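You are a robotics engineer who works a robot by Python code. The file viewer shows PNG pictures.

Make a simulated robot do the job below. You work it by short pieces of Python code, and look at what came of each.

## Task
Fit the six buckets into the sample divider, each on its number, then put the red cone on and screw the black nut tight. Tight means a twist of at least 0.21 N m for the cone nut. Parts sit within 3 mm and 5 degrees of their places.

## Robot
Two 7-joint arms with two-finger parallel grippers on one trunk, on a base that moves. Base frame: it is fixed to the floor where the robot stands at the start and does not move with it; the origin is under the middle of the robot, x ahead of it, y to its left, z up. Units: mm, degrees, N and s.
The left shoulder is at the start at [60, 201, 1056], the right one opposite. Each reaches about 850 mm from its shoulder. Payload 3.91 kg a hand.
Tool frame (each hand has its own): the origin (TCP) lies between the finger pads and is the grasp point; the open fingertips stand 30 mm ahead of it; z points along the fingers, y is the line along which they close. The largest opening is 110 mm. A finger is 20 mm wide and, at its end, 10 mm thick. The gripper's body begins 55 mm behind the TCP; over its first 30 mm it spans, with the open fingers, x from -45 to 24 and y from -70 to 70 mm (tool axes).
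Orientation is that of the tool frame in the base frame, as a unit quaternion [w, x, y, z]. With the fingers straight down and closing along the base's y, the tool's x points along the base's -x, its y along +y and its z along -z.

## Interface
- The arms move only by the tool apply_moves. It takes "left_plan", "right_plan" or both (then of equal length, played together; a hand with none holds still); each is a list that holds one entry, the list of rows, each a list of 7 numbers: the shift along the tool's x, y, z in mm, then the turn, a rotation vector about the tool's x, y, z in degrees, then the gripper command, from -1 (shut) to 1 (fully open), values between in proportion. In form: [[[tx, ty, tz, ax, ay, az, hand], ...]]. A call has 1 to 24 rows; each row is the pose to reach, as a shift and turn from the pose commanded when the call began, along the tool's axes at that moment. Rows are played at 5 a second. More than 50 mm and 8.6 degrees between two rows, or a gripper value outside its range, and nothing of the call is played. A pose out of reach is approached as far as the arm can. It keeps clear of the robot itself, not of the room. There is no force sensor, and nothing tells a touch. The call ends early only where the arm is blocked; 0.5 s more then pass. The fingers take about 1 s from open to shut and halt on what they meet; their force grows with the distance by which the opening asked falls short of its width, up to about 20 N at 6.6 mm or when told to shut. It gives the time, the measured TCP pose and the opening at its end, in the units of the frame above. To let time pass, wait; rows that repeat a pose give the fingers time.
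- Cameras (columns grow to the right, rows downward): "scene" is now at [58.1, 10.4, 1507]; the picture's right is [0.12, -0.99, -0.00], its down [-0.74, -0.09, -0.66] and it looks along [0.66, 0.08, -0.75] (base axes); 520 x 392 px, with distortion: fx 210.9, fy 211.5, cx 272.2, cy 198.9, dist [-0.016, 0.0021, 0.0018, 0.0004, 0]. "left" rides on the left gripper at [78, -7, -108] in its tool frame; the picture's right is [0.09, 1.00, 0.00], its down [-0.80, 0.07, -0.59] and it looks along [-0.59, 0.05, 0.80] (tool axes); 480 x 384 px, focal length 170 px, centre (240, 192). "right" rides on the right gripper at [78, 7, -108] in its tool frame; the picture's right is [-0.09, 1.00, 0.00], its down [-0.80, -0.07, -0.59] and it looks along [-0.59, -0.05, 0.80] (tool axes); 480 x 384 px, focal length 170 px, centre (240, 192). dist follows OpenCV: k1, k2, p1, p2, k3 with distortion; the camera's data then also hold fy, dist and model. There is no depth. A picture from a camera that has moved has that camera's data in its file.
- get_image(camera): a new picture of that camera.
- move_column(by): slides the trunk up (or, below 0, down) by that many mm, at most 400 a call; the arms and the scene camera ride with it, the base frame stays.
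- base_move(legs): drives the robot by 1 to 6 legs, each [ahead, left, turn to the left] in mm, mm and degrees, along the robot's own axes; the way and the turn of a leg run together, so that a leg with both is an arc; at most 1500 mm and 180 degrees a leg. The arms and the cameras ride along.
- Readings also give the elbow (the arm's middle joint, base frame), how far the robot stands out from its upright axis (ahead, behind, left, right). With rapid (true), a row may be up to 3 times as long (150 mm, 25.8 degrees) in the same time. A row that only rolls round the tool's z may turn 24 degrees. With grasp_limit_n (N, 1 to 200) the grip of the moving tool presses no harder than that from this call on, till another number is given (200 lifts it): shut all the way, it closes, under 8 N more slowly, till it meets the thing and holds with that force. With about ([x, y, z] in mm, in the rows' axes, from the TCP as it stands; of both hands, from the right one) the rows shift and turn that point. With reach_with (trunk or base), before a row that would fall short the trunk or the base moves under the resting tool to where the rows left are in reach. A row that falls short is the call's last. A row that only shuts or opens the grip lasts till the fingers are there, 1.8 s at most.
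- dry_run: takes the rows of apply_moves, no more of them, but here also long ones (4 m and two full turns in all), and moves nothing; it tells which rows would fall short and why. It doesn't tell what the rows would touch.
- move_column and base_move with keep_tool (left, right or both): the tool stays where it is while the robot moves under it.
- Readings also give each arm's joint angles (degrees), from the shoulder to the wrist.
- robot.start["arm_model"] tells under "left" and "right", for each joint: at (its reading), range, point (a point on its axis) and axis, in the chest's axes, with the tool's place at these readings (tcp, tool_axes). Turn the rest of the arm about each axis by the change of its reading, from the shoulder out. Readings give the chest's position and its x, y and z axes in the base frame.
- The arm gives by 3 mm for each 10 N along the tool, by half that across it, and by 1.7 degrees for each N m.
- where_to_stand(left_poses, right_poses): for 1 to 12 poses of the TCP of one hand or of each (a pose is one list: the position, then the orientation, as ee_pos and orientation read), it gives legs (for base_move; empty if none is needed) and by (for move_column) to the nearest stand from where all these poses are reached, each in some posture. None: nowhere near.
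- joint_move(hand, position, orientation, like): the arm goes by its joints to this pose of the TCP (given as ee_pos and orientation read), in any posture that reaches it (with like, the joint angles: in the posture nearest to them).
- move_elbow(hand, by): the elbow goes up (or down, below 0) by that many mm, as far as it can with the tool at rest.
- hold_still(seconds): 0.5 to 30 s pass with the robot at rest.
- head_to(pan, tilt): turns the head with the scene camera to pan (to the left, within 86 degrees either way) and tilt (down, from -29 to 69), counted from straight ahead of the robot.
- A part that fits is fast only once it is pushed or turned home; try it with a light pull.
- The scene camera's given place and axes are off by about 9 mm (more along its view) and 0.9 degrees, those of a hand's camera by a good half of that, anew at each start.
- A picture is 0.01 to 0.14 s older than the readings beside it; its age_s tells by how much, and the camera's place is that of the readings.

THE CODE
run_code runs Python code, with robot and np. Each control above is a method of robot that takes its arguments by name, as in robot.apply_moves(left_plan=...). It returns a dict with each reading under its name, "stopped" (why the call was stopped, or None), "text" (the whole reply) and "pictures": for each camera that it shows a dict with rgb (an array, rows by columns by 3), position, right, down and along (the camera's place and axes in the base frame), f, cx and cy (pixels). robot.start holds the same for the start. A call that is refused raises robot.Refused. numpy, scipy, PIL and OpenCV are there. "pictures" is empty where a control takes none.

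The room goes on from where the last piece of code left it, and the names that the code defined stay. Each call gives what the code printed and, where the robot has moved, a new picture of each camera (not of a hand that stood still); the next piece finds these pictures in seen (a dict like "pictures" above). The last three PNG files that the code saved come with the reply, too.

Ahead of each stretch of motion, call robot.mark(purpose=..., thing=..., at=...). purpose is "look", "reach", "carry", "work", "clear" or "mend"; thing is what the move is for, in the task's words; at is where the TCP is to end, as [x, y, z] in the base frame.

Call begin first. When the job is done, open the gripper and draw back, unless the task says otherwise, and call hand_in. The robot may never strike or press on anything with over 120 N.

Request:
begin()

```text
The code runs in /workdir/runs/start0.
clock: 0.0
left_ee_pos: [356.6, 122.5, 1285.7]
left_orientation: [-0.001, 0.001, 1.0, 0.0]
left_width: 109.8
left_joint angles: [-36.8, 10.6, 0.2, 70.2, -17.0, 110.7, 32.6]
left_elbow: [108.0, 279.4, 1383.6]
right_ee_pos: [341.7, -158.3, 1269.4]
right_orientation: [0.0, 0.0, 1.0, 0.0]
right_width: 110.3
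right_joint angles: [-34.4, 4.4, -1.4, 77.7, -17.5, 108.3, 29.0]
right_elbow: [83.3, -300.3, 1378.0]
trunk travel left (down, up): [-500.0, 90.0]
robot x, y, heading: [-0.1, -1.3, -0.2]
stands out: [409.0, 287.0, 359.0, 381.0]
chest position: [1.4, -0.2, 1055.8]
chest axes: [[1.0, 0.0, -0.0012], [0.0, 1.0, 0.0001], [0.0012, -0.0001, 1.0]]
head pan, tilt: [6.9, 48.4]
at 0 s; pictures: scene, right, left
```

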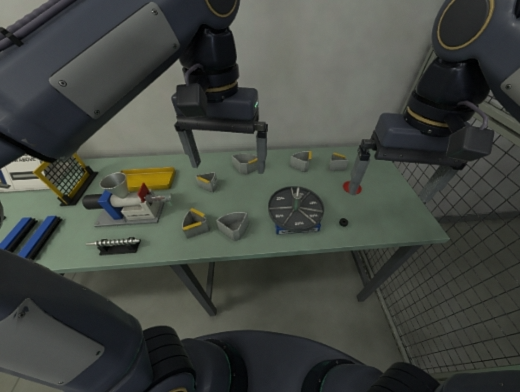

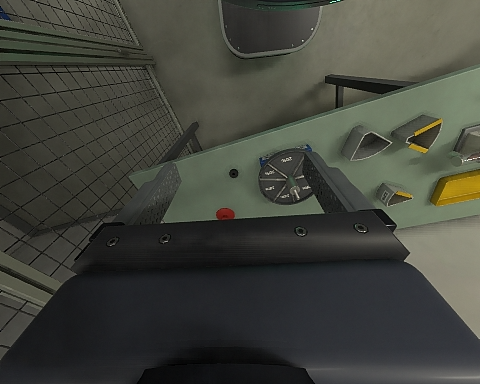

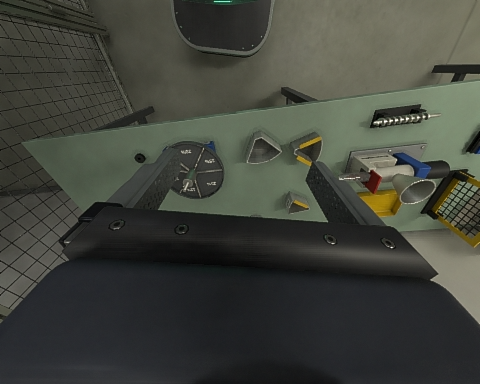

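```python
import numpy as np, cv2
from PIL import Image
print(robot.start.keys())
for k,v in robot.start.items():
    if k not in('pictures','text'): print(k,v)
P=robot.start['pictures']
for c,p in P.items():
    print(c,{k:v for k,v in p.items() if k!='rgb'})
def crop(p,box,s,name):
    im=Image.fromarray(p['rgb']).crop(box); im=im.resize((im.width*s,im.height*s),Image.LANCZOS); im.save(name)
crop(P['scene'],(160,130,400,260),6,'a.png')
crop(P['right'],(200,90,480,240),5,'b.png')
crop(P['left'],(120,110,360,230),6,'c.png')
```

```text
dict_keys(['stopped', 'text', 'clock', 'left_ee_pos', 'left_orientation', 'left_width', 'left_joint angles', 'left_elbow', 'right_ee_pos', 'right_orientation', 'right_width', 'right_joint angles', 'right_elbow', 'trunk travel left (down, up)', 'robot x, y, heading', 'stands out', 'chest position', 'chest axes', 'head pan, tilt', 'pictures', 'arm_model'])
stopped None
clock 0.0
left_ee_pos [356.6, 122.5, 1285.7]
left_orientation [-0.001, 0.001, 1.0, 0.0]
left_width 109.8
left_joint angles [-36.8, 10.6, 0.2, 70.2, -17.0, 110.7, 32.6]
left_elbow [108.0, 279.4, 1383.6]
right_ee_pos [341.7, -158.3, 1269.4]
right_orientation [0.0, 0.0, 1.0, 0.0]
right_width 110.3
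right_joint angles [-34.4, 4.4, -1.4, 77.7, -17.5, 108.3, 29.0]
right_elbow [83.3, -300.3, 1378.0]
trunk travel left (down, up) [-500.0, 90.0]
robot x, y, heading [-0.1, -1.3, -0.2]
stands out [409.0, 287.0, 359.0, 381.0]
chest position [1.4, -0.2, 1055.8]
chest axes [[1.0, 0.0, -0.0012], [0.0, 1.0, 0.0001], [0.0012, -0.0001, 1.0]]
head pan, tilt [6.9, 48.4]
arm_model {'left': {'at': [-36.84, 10.6, 0.23, 70.24, -17.05, 110.71, 32.63], 'range': [[-129.0, 129.0], [-84.0, 118.0], [-147.0, 147.0], [2.0, 152.0], [-164.0, 164.0], [-115.0, 115.0], [-172.0, 172.0]], 'point': [[59.0, 146.3, -150.9], [58.8, 201.5, 0.3], [73.6, 225.2, 97.7], [108.1, 280.5, 325.2], [186.8, 230.1, 360.6], [353.8, 123.1, 435.8], [353.9, 123.1, 365.8]], 'axis': [[-0.0011, 0.343, 0.9394], [0.6, 0.7517, -0.2738], [-0.1461, -0.2336, -0.9613], [0.6031, 0.7493, -0.2737], [-0.7874, 0.5043, -0.3546], [0.5392, 0.8422, 0.0005], [-0.0011, 0.0001, 1.0]], 'slides': [False, False, False, False, False, False, False], 'tcp': [354.0, 123.1, 230.8], 'tool_axes': [[-1.0, 0.0, -0.0011], [0.0, 1.0, -0.0001], [0.0011, -0.0001, -1.0]]}, 'right': {'at': [-34.43, 4.45, -1.4, 77.69, -17.5, 108.28, 29.0], 'range': [[-129.0, 129.0], [-84.0, 118.0], [-147.0, 147.0], [2.0, 152.0], [-164.0, 164.0], [-115.0, 115.0], [-172.0, 172.0]], 'point': [[59.0, -146.1, -150.9], [58.8, -201.3, 0.3], [65.2, -231.8, 96.8], [80.0, -302.9, 322.0], [162.9, -256.9, 353.4], [339.0, -159.2, 420.2], [339.0, -159.2, 350.2]], 'axis': [[0.0011, 0.3428, -0.9394], [-0.5658, 0.7748, 0.2821], [0.0628, -0.3006, 0.9517], [-0.5455, 0.7882, 0.285], [0.8299, 0.4606, 0.3147], [-0.4852, 0.8744, -0.0005], [0.0011, 0.0001, -1.0]], 'slides': [False, False, False, False, False, False, False], 'tcp': [339.2, -159.2, 215.2], 'tool_axes': [[-1.0, -0.0003, -0.0011], [-0.0003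, 1.0, 0.0001], [0.0011, 0.0001, -1.0]]}}
scene {'position': array([  58.1,   10.4, 1507. ]), 'right': array([ 1.204e-01, -9.927e-01, -2.000e-04]), 'down': array([-0.7426, -0.0899, -0.6636]), 'along': array([ 0.6588,  0.0801, -0.7481]), 'f': 210.9, 'cx': 272.2, 'cy': 198.9, 'fy': 211.5, 'dist': array([-0.016 ,  0.0021,  0.0018,  0.0004,  0.    ]), 'model': 'radial', 'age_s': 0.047}
right {'position': array([ 265.7, -152.5, 1379.1]), 'right': array([8.770e-02, 9.962e-01, 3.000e-04]), 'down': array([ 0.8015, -0.0706,  0.5938]), 'along': array([ 0.5916, -0.0519, -0.8046]), 'f': 170.5, 'cx': 240.0, 'cy': 192.0, 'age_s': 0.04}
left {'position': array([ 278.1,  116. , 1393.8]), 'right': array([-8.97e-02,  9.96e-01, -1.00e-04]), 'down': array([0.8017, 0.0722, 0.5934]), 'along': array([ 0.591 ,  0.0531, -0.8049]), 'f': 170.5, 'cx': 240.0, 'cy': 192.0, 'age_s': 0.036}
at 0 s; pictures: a.png, b.png, c.png
```

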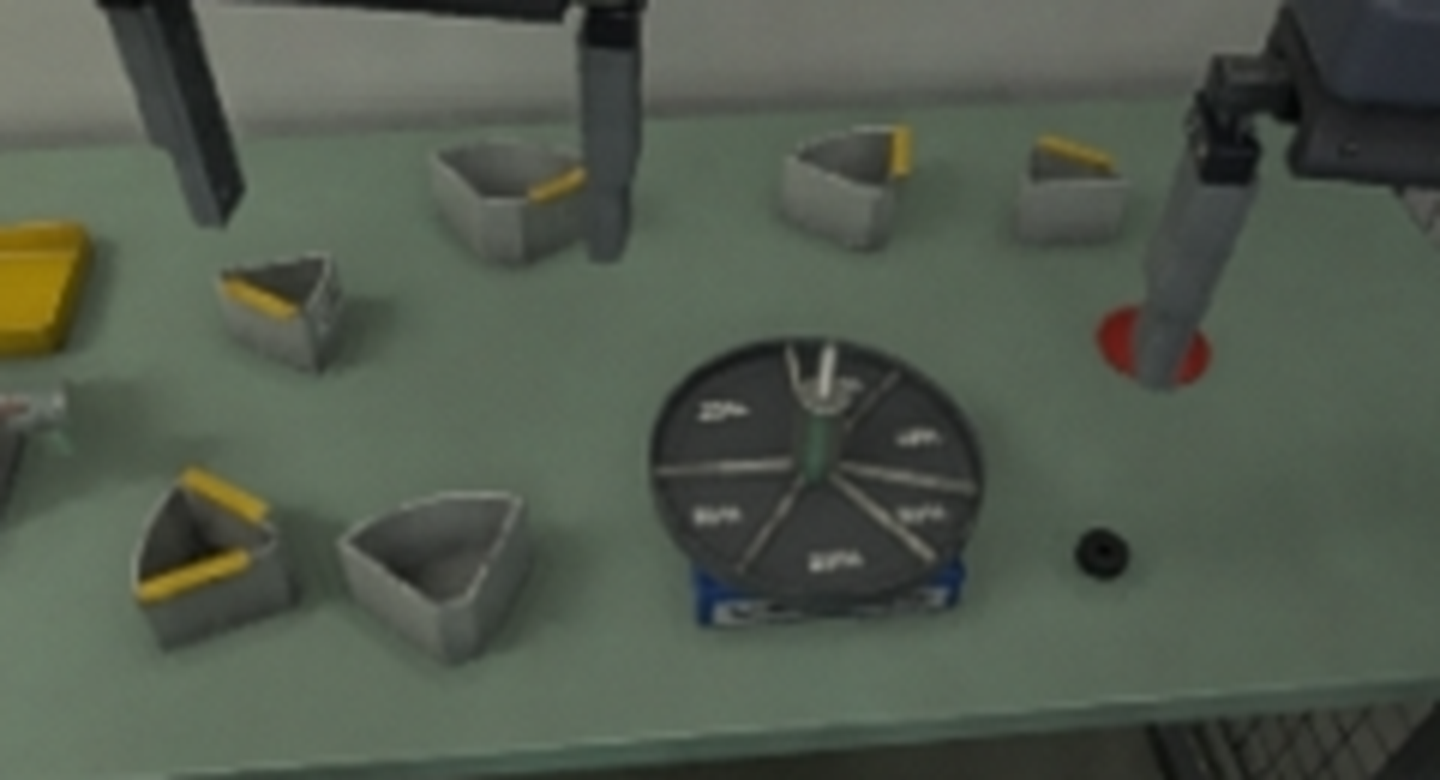

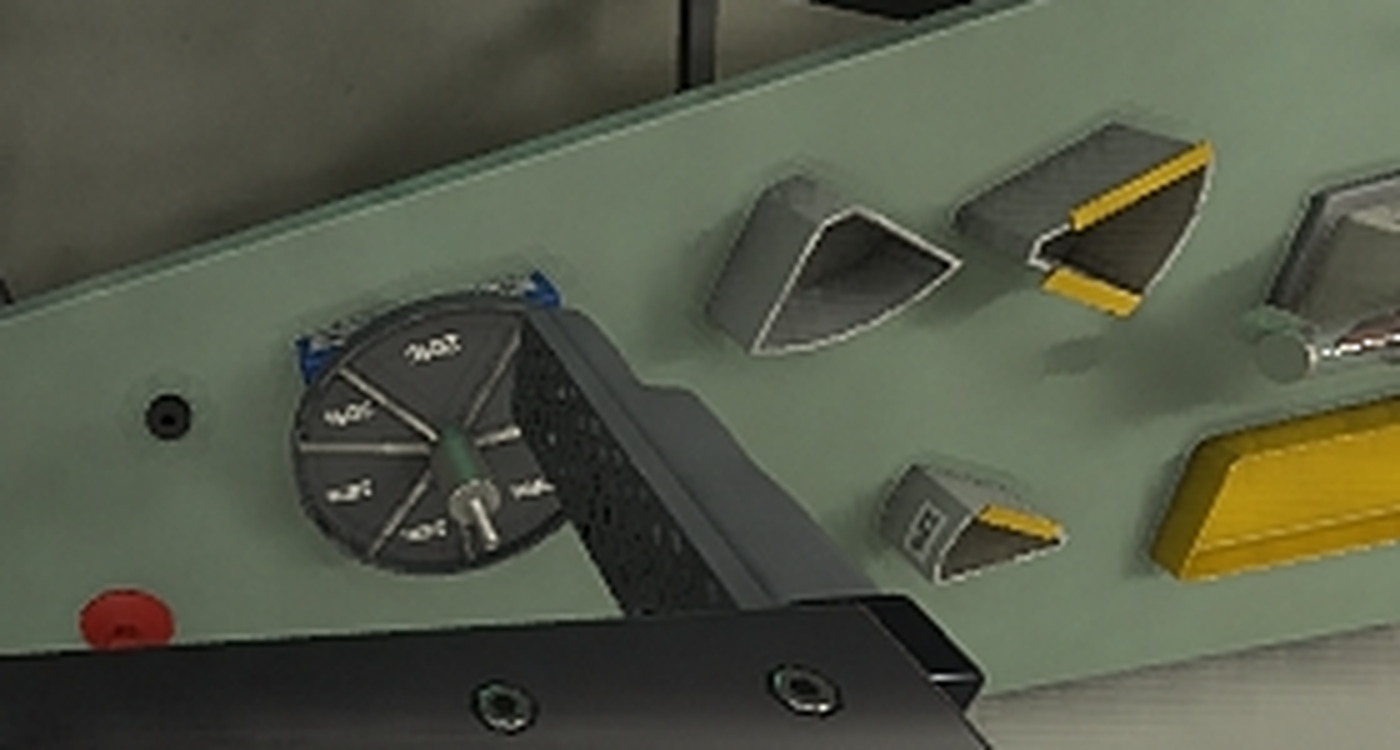

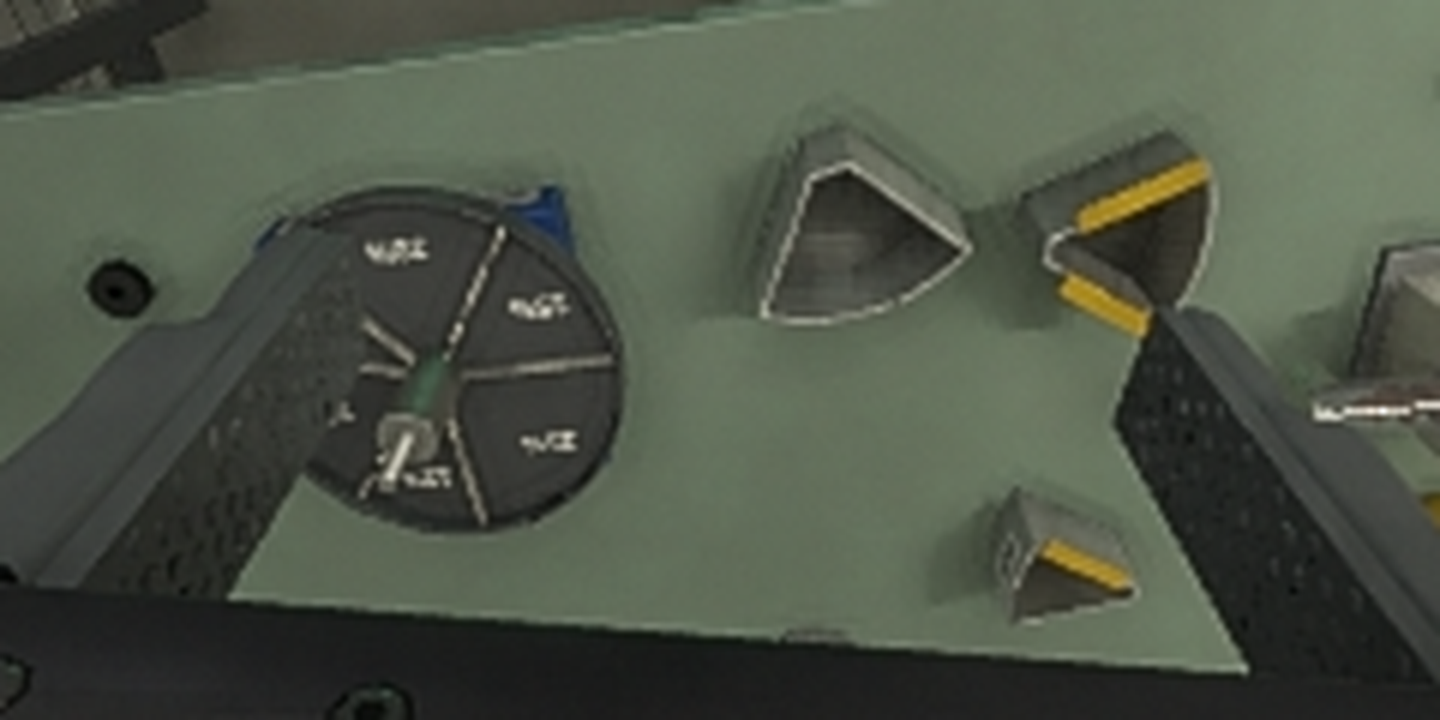

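```python
from scipy.spatial.transform import Rotation as Rot
from scipy.optimize import least_squares
np.set_printoptions(precision=1,suppress=True,linewidth=150)
def cam(p):
    R=np.array([p['right'],p['down'],p['along']],float)
    U,_,Vt=np.linalg.svd(R); R=U@Vt
    K=np.array([[p['f'],0,p['cx']],[0,p.get('fy',p['f']),p['cy']],[0,0,1]],float)
    d=np.array(p.get('dist',np.zeros(5)),float)
    return R,np.array(p['position'],float),K,d
def proj(p,X):
    R,c,K,d=cam(p); X=np.atleast_2d(np.array(X,float))
    Y=(X-c)@R.T
    return cv2.projectPoints(Y,np.zeros(3),np.zeros(3),K,d)[0].reshape(-1,2)
def ray(p,uv):
    R,c,K,d=cam(p)
    n=cv2.undistortPoints(np.array(uv,float).reshape(-1,1,2),K,d).reshape(-1,2)
    v=np.c_[n,np.ones(len(n))]@R
    return c,v/np.linalg.norm(v,axis=1)[:,None]
def onz(p,uv,z):
    c,v=ray(p,uv); t=(z-c[2])/v[:,2]; return (c+v*t[:,None]).squeeze()
def tri(obs):
    A=np.zeros((3,3));b=np.zeros(3)
    for p,uv in obs:
        c,v=ray(p,uv);v=v[0];M=np.eye(3)-np.outer(v,v);A+=M;b+=M@c
    X=np.linalg.solve(A,b)
    return X,[ (proj(p,X)[0]-np.array(uv)).round(1) for p,uv in obs]
S,Rr,L=P['scene'],P['right'],P['left']
s=lambda x,y:(160+x/6-.5,130+y/6-.5)
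r=lambda x,y:(200+x/5-.5,90+y/5-.5)
l=lambda x,y:(120+x/6-.5,110+y/6-.5)
print('nut',tri([(S,s(1103,550)),(Rr,r(168,418)),(L,l(118,290))]))
print('stud top',tri([(S,s(830,346)),(Rr,r(490,545)),(L,l(388,483))]))
print('collar',tri([(S,s(825,393)),(Rr,r(475,500)),(L,l(407,438))]))
print('A corner1',tri([(S,s(522,495)),(Rr,r(755,352)),(L,l(765,317))]))
print('A corner2',tri([(S,s(340,543)),(Rr,r(960,263)),(L,l(970,248))]))
print('B corner',tri([(S,s(140,595)),(Rr,r(1210,150)),(L,l(1205,170))]))
print('C corner',tri([(S,s(330,257)),(Rr,r(940,580)),(L,l(1015,622))]))
print('line',tri([(S,s(742,570)),(Rr,r(523,322)),(L,l(503,228))]))
print('blue',tri([(S,s(700,625)),(Rr,r(540,272)),(L,l(557,186))]))
print('cone',tri([(S,s(1153,346)),(Rr,r(127,622))]))
```

```text
nut (array([ 561.5, -203.8,  852.8]), [array([ 0.5, -1.3]), array([-0.3, -1.5]), array([0.8, 0.1])])
stud top (array([577.4, -16.5, 996.9]), [array([ 0.5, -1.4]), array([-0.3, -1.8]), array([0.5, 0.2])])
collar (array([574.1, -16.3, 960.4]), [array([ 0.3, -1.2]), array([-0.4, -1.2]), array([ 0.5, -0.2])])
A corner1 (array([520.7, 160.9, 902.3]), [array([ 0. , -0.9]), array([-0.5, -1.1]), array([0.3, 0.1])])
A corner2 (array([473.4, 260.5, 902. ]), [array([ 0.1, -1.1]), array([-0.6, -1.4]), array([0.4, 0.1])])
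B corner (array([422.2, 362.7, 904.6]), [array([-0.1, -1. ]), array([-0.9, -0.9]), array([ 0.3, -0.2])])
C corner (array([716. , 343.7, 907.8]), [array([-0.6, -1.5]), array([-0.7, -0.8]), array([-0.4, -0.8])])
line (array([491.7,  22.7, 889.1]), [array([ 0.3, -1. ]), array([-0.3, -2.1]), array([0.5, 0.9])])
blue (array([481.6,  45.5, 842.4]), [array([ 0.4, -1.3]), array([-0.4, -1.4]), array([0.8, 0.1])])
cone (array([ 783.9, -268. ,  822. ]), [array([-0.4, -1.2]), array([-0.5, -1.1])])
at 0 s; pictures: none, as the robot has not moved
```

```python
def ortho(p,z,cx,cy,half,scale,name=None,grid=None,hy=None):
    # picture up = +x, left = +y
    hy=hy or half
    n=int(2*half*scale); m=int(2*hy*scale)
    xs=cx+half-(np.arange(n)+.5)/scale; ys=cy+hy-(np.arange(m)+.5)/scale
    X,Y=np.meshgrid(xs,ys,indexing='ij')
    R,c,K,d=cam(p)
    Q=(np.stack([X,Y,np.full_like(X,z)],-1)-c)@R.T
    a=Q[...,0]/Q[...,2]; b=Q[...,1]/Q[...,2]; r2=a*a+b*b
    k=1+d[0]*r2+d[1]*r2**2+d[4]*r2**3
    u=K[0,0]*(a*k+2*d[2]*a*b+d[3]*(r2+2*a*a))+K[0,2]; v=K[1,1]*(b*k+d[2]*(r2+2*b*b)+2*d[3]*a*b)+K[1,2]
    u[Q[...,2]<=0]=-100
    im=cv2.remap(np.ascontiguousarray(p['rgb']),u.astype('f4'),v.astype('f4'),cv2.INTER_CUBIC)
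    if grid:
        ov=im.copy()
        for x in np.arange(np.ceil((cx-half)/grid)*grid,cx+half,grid):
            i=int((cx+half-x)*scale); cv2.line(ov,(0,i),(m,i),(0,255,255),1); cv2.putText(im,str(int(x)),(2,i-2),0,.4,(255,255,0),1);cv2.putText(ov,str(int(x)),(2,i-2),0,.4,(255,255,0),1)
        for y in np.arange(np.ceil((cy-hy)/grid)*grid,cy+hy,grid):
            j=int((cy+hy-y)*scale); cv2.line(ov,(j,0),(j,n),(0,255,255),1); cv2.putText(im,str(int(y)),(j+2,12),0,.4,(255,255,0),1);cv2.putText(ov,str(int(y)),(j+2,12),0,.4,(255,255,0),1)
        im=cv2.addWeighted(im,.75,ov,.25,0)
    if name: Image.fromarray(im).save(name)
    return im
ortho(S,903,630,50,330,1.4,'a.png',50,hy=500)
Image.fromarray(np.hstack([ortho(q,885,575,-16,130,2,None,50) for q in (S,Rr,L)])).save('b.png')
ortho(S,838,630,50,430,0.9,'c.png',100,hy=800)
```

```text
at 0 s; pictures: a.png, b.png, c.png
```

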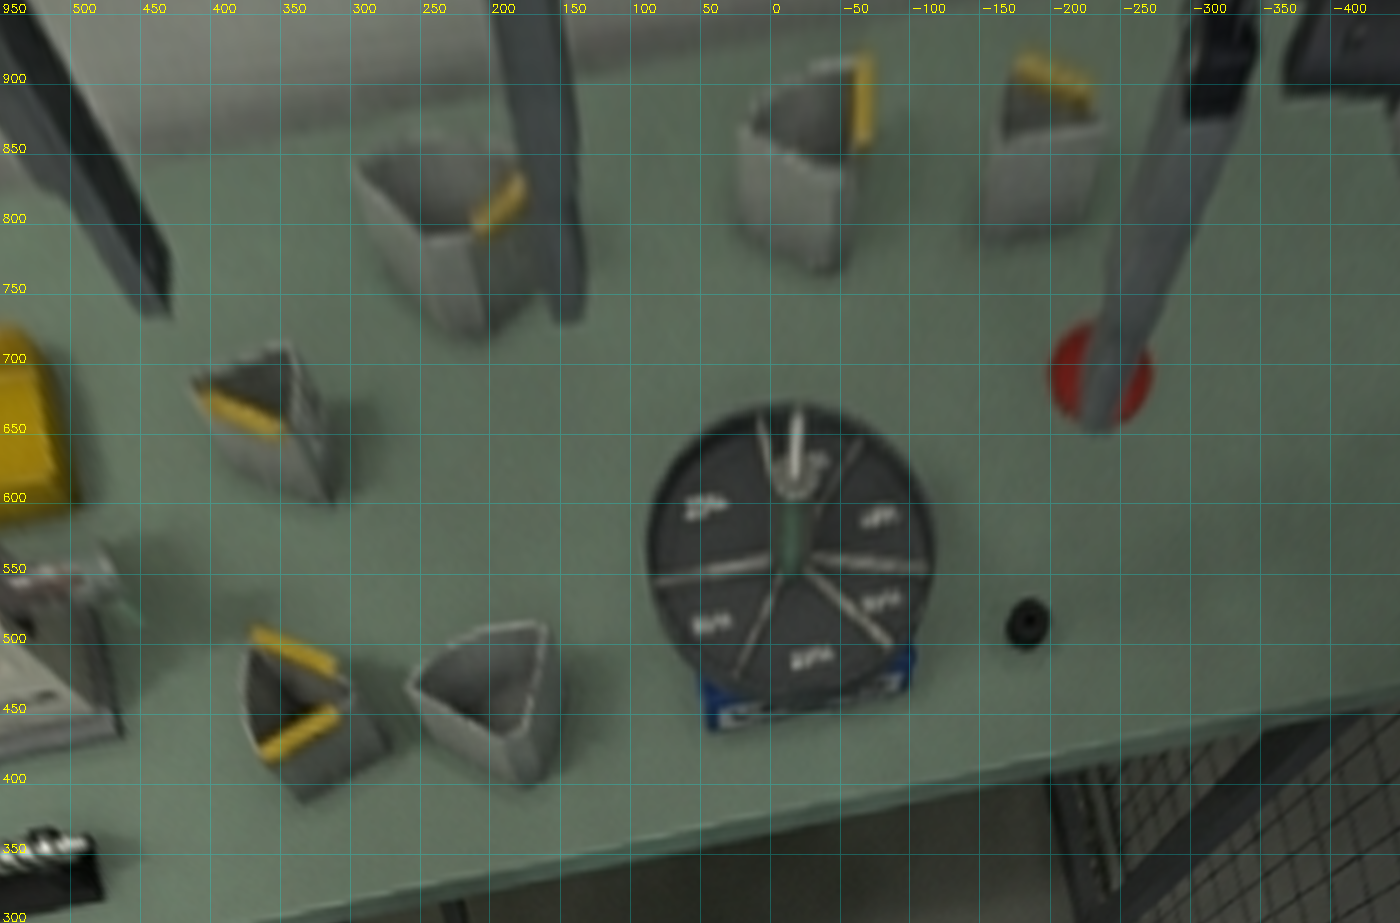

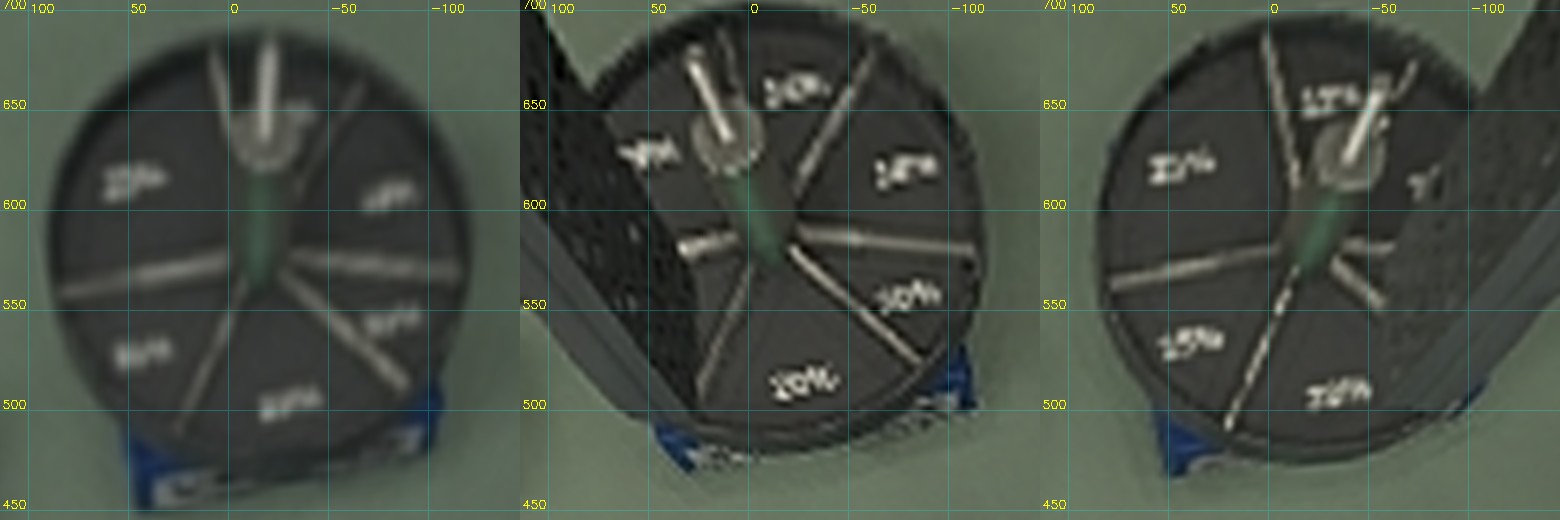

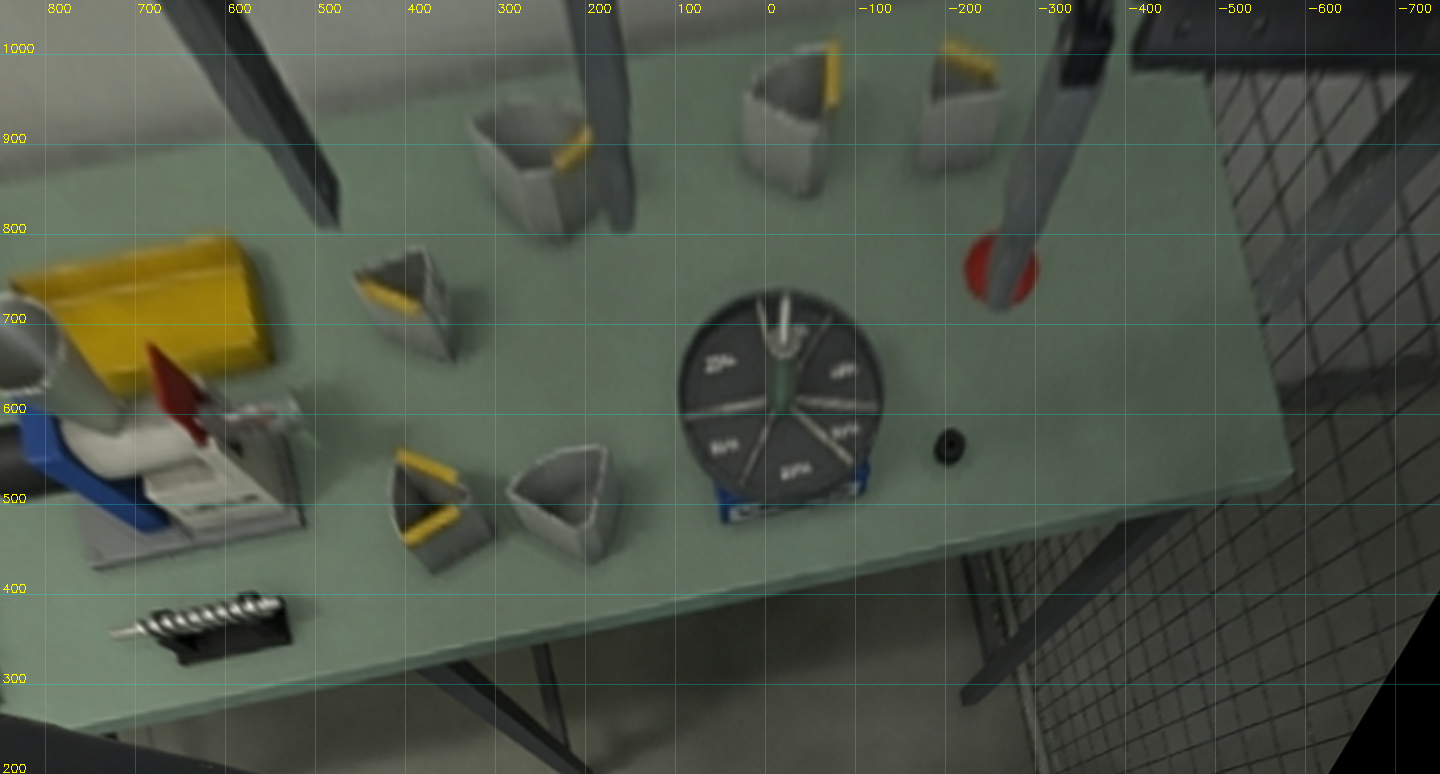

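```python
def Rdown(yaw):
    # yaw: direction (deg, base) of the tool's y axis
    a=np.radians(yaw); y=np.array([np.cos(a),np.sin(a),0]); z=np.array([0,0,-1.]); return np.c_[np.cross(y,z),y,z]
def quat(R):
    q=Rot.from_matrix(R).as_quat(); return [q[3],q[0],q[1],q[2]]
def q2R(q): return Rot.from_quat([q[1],q[2],q[3],q[0]]).as_matrix()
def pose(p,yaw): return [float(v) for v in list(p)+quat(Rdown(yaw))]
for nm,kw in dict(F=dict(right_poses=[pose([890,-170,900],75)]),E=dict(right_poses=[pose([905,-20,900],25)]),D=dict(left_poses=[pose([865,230,900],10)]),
   ALL=dict(left_poses=[pose([865,230,900],10),pose([480,-35,940],192)],right_poses=[pose([905,-20,900],25),pose([890,-170,900],75),pose([540,-105,940],246)])).items():
    try: print(nm,robot.where_to_stand(**kw)['text'])
    except Exception as e: print(nm,e)
crop(Rr,(140,0,440,130),4,'a.png'); crop(L,(100,0,400,130),4,'b.png'); crop(S,(0,230,520,392),3,'c.png')
```

```text
F legs: [[375.0, 0.0, 0.0]]
by: -200.0
E legs: [[375.0, 0.0, 0.0], [0.0, 0.0, 15.0]]
by: -200.0
D legs: [[375.0, 0.0, 0.0]]
by: -200.0
ALL legs: [[375.0, 75.0, 0.0]]
by: -200.0
at 0 s; pictures: scene, a.png, b.png, c.png
```

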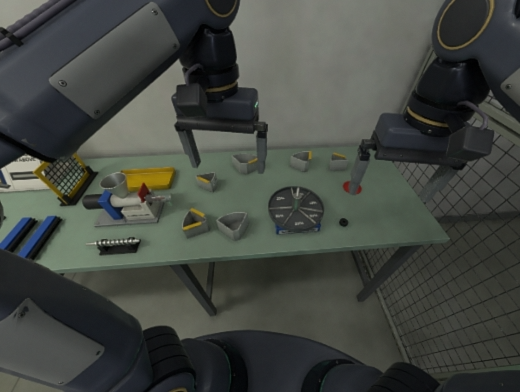

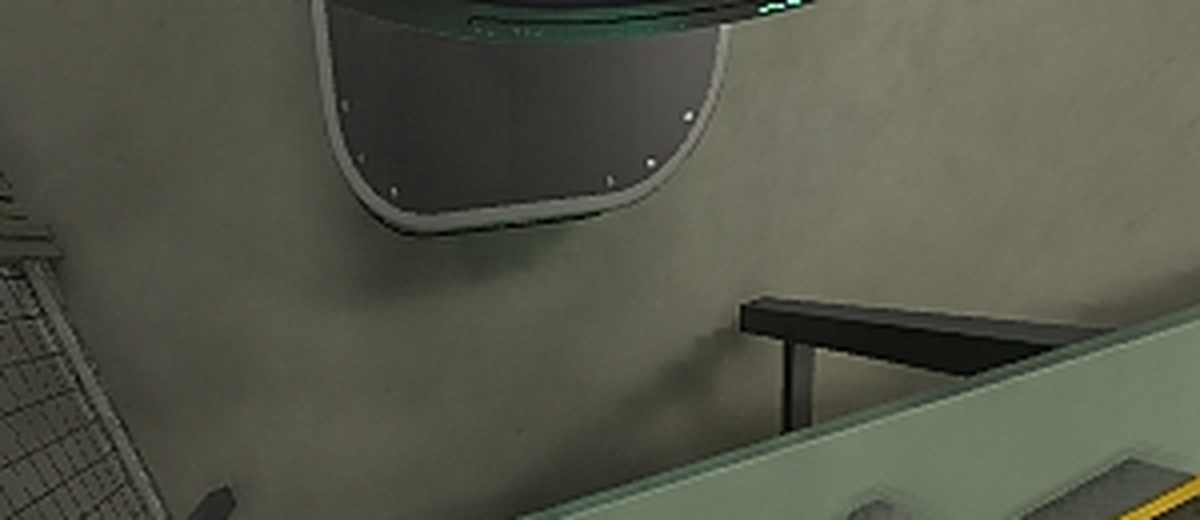

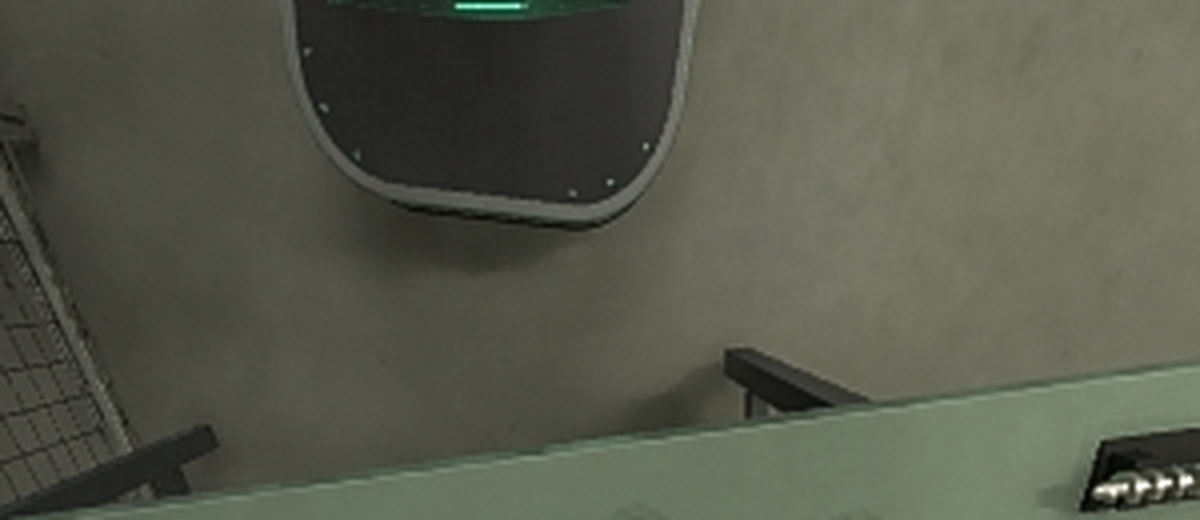

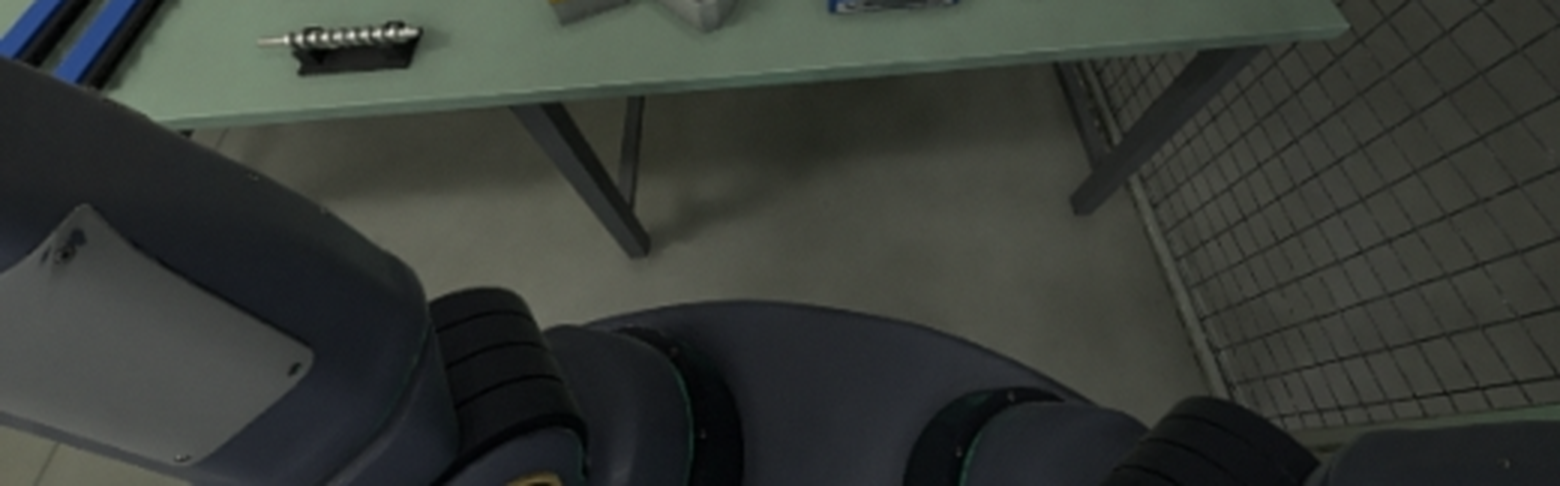

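```python
print('legs',onz(S,(213,315),0),onz(S,(360,301),0),onz(L,(283,90),0),onz(L,(153,110),0),onz(Rr,(326,79),0))
for z in (800,850,900,950,1000):
    print(z,'chest',onz(S,(250,330),z),onz(L,(222,5),z),onz(Rr,(275,10),z))
for z in (200,250,300): print('base',z,onz(L,(222,52),z),onz(L,(171,5),z),onz(L,(274,5),z),onz(Rr,(268,55),z))
for z in (830,838,845): print('edge',z,onz(S,(448,238),z),onz(S,(100,268),z),onz(L,(22,141),z),onz(L,(400,92),z),onz(Rr,(127,176),z))
AM=robot.start['arm_model']
def fk(hand,q,full=False):
    m=AM[hand]; R=np.eye(3); t=np.zeros(3); pts=[]
    for i in range(7):
        ax=np.array(m['axis'][i]);ax=ax/np.linalg.norm(ax); p=np.array(m['point'][i])
        pts.append(R@p+t)
        Ri=Rot.from_rotvec(ax*np.radians(q[i]-m['at'][i])).as_matrix()
        t=R@(p-Ri@p)+t; R=R@Ri
    out=(R@np.array(m['tcp'])+t, R@np.array(m['tool_axes']).T)
    return out+(pts,) if full else out
for h in('left','right'):
    m=AM[h];p=np.array(m['point']); print(h,np.linalg.norm(p[3]-p[1]),np.linalg.norm(p[5]-p[3]))
    print([round(float(np.linalg.norm(fk(h,[0,0,0,e,0,0,0],True)[2][5]-fk(h,[0,0,0,e,0,0,0],True)[2][1])),1) for e in (2,10,20,30,40,60,90,120,152)])
```

```text
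legs [350.5 430.7   0. ] [ 550.9 -522.7    0. ] [384.8 429.7   0. ] [ 599.2 -510.2    0. ] [386.1 420.1   0. ]
800 chest [170.5  89.1 800. ] [164.4  62.5 800. ] [166.7 -60.7 800. ]
850 chest [162.5  83.6 850. ] [174.  67. 850.] [175.2 -68.6 850. ]
900 chest [154.6  78.  900. ] [183.5  71.5 900. ] [183.8 -76.5 900. ]
950 chest [146.6  72.4 950. ] [193.1  76.  950. ] [192.3 -84.5 950. ]
1000 chest [ 138.7   66.9 1000. ] [ 202.7   80.5 1000. ] [ 200.9  -92.4 1000. ]
base 200 [224.7  13.1 200. ] [  71.5 -235.9  200. ] [ 27.1 257.5 200. ] [230.7   2.5 200. ]
base 250 [226.9  17.5 250. ] [  80.1 -221.2  250. ] [ 37.6 251.5 250. ] [232.2  -4.1 250. ]
base 300 [229.2  21.8 300. ] [  88.8 -206.5  300. ] [ 48.1 245.6 300. ] [233.7 -10.6 300. ]
edge 830 [ 541.8 -589.2  830. ] [278.9 620.2 830. ] [ 545.5 -596.8  830. ] [296.  578.3 830. ] [ 558.1 -602.7  830. ]
edge 838 [ 536.1 -582.1  838. ] [276.3 613.  838. ] [ 541.7 -586.7  838. ] [295.8 571.7 838. ] [ 553.9 -596.1  838. ]
edge 845 [ 531.1 -575.9  845. ] [274.  606.7 845. ] [ 538.4 -577.9  845. ] [295.6 566.  845. ] [ 550.1 -590.4  845. ]
left 337.98150836991067 312.05065293955084
[649.9, 647.6, 640.1, 627.9, 610.8, 563.0, 459.9, 325.7, 159.1]
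right 338.0279426319664 312.0479610572708
[650.0, 647.6, 640.2, 628.0, 610.9, 563.1, 460.0, 325.8, 159.2]
at 0 s; pictures: none, as the robot has not moved
```

```python
def Rphi(phi): return Rdown(phi-90)   # phi: azimuth of the tool's x (camera side)
ST=dict(robot.start)
CMD={h:(np.array(ST[h+'_ee_pos'],float),q2R(ST[h+'_orientation'])) for h in('left','right')}
def row(h,p,R,g,ref=None):
    p0,R0=ref or CMD[h]
    return [float(v) for v in list(R0.T@(np.array(p,float)-p0))+list(np.degrees(Rot.from_matrix(R0.T@R).as_rotvec()))+[g]]
for d in (560,590,610,625,640):
    rr=robot.dry_run(left_plan=[[row('left',[60+d,201,960],Rphi(120),1),row('left',[60+d,201,900],Rphi(120),1)]])
    print(d,rr['text'])
for p in ([290,-30,950],[310,200,900],[310,200,1050],[300,-60,1080]):
    rr=robot.dry_run(left_plan=[[row('left',p,Rphi(200),1)]])
    print(p,rr['text'])
```

```text
560 every row is in reach
590 every row is in reach
610 every row is in reach
625 every row is in reach
640 every row is in reach
[290, -30, 950] every row is in reach
[310, 200, 900] every row is in reach
[310, 200, 1050] every row is in reach
[300, -60, 1080] every row is in reach
at 0 s; pictures: scene
```

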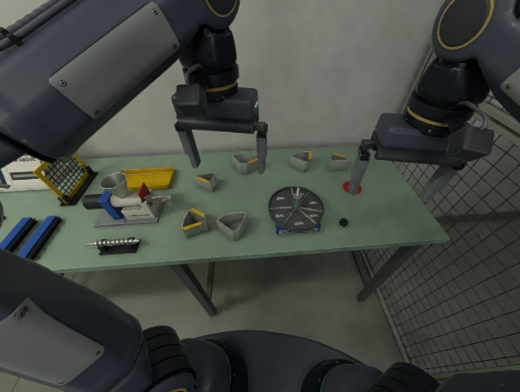

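```python
LOG=[]
def upd(res):
    global ST
    ST=dict(res)
    print({k:v for k,v in res.items() if k in('stopped','clock','left_ee_pos','left_orientation','left_width','right_ee_pos','right_orientation','right_width','left_joint angles','right_joint angles','robot x, y, heading','chest position')})
    return res
def snap(c,tag):
    res=robot.get_image(camera=c); p=dict(res['pictures'][c]); p['cam']=c; p['tag']=tag
    p['st']={k:v for k,v in ST.items() if k not in('pictures','text','arm_model')}
    LOG.append(p); return p
for c in P:
    p=dict(P[c]);p['cam']=c;p['tag']='start';p['st']={k:v for k,v in ST.items() if k not in('pictures','text','arm_model')};LOG.append(p)
robot.mark(purpose='reach',thing='the buckets: stand at the sample divider',at=[525,135,1286])
res=upd(robot.base_move(legs=[[195,-78,12.2]]))
print(res['text'])
S1=snap('scene','stand');L1=snap('left','stand');R1=snap('right','stand')
```

```text
{'stopped': None, 'clock': 2.0, 'left_ee_pos': [526.1, 137.0, 1285.0], 'left_orientation': [-0.002, -0.105, 0.994, -0.001], 'left_width': 109.8, 'left_joint angles': [-36.8, 10.7, 0.2, 70.1, -17.0, 110.8, 32.6], 'right_ee_pos': [570.8, -141.7, 1270.3], 'right_orientation': [-0.002, -0.104, 0.995, 0.0], 'right_width': 110.3, 'right_joint angles': [-34.4, 4.6, -1.4, 77.5, -17.5, 108.4, 28.9], 'robot x, y, heading': [203.0, -57.5, 12.4], 'chest position': [205.3, -55.8, 1055.2]}
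clock: 2.0
left_ee_pos: [526.1, 137.0, 1285.0]
left_orientation: [-0.002, -0.105, 0.994, -0.001]
left_width: 109.8
left_joint angles: [-36.8, 10.7, 0.2, 70.1, -17.0, 110.8, 32.6]
left_elbow: [250.1, 237.3, 1379.9]
right_ee_pos: [570.8, -141.7, 1270.3]
right_orientation: [-0.002, -0.104, 0.995, 0.0]
right_width: 110.3
right_joint angles: [-34.4, 4.6, -1.4, 77.5, -17.5, 108.4, 28.9]
right_elbow: [345.3, -336.2, 1378.0]
trunk travel left (down, up): [-500.0, 90.0]
robot x, y, heading: [203.0, -57.5, 12.4]
stands out: [410.0, 287.0, 359.0, 381.0]
chest position: [205.3, -55.8, 1055.2]
chest axes: [[0.9778, 0.2094, -0.0016], [-0.2094, 0.9778, 0.0002], [0.0017, 0.0001, 1.0]]
head pan, tilt: [6.9, 48.4]
at 2 s; pictures: scene, right, left
```

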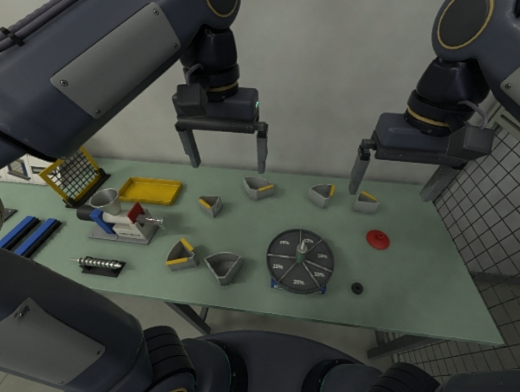

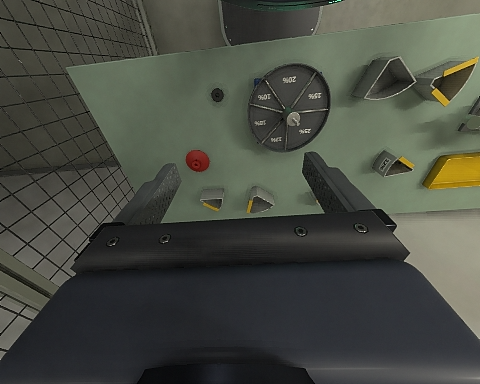

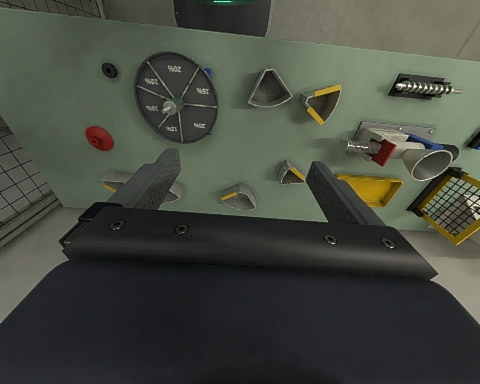

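```python
crop(S1,(160,165,400,305),6,'a.png')
crop(R1,(180,45,480,225),5,'b.png')
crop(L1,(80,40,360,220),5,'c.png')
```

```text
at 2 s; pictures: a.png, b.png, c.png
```

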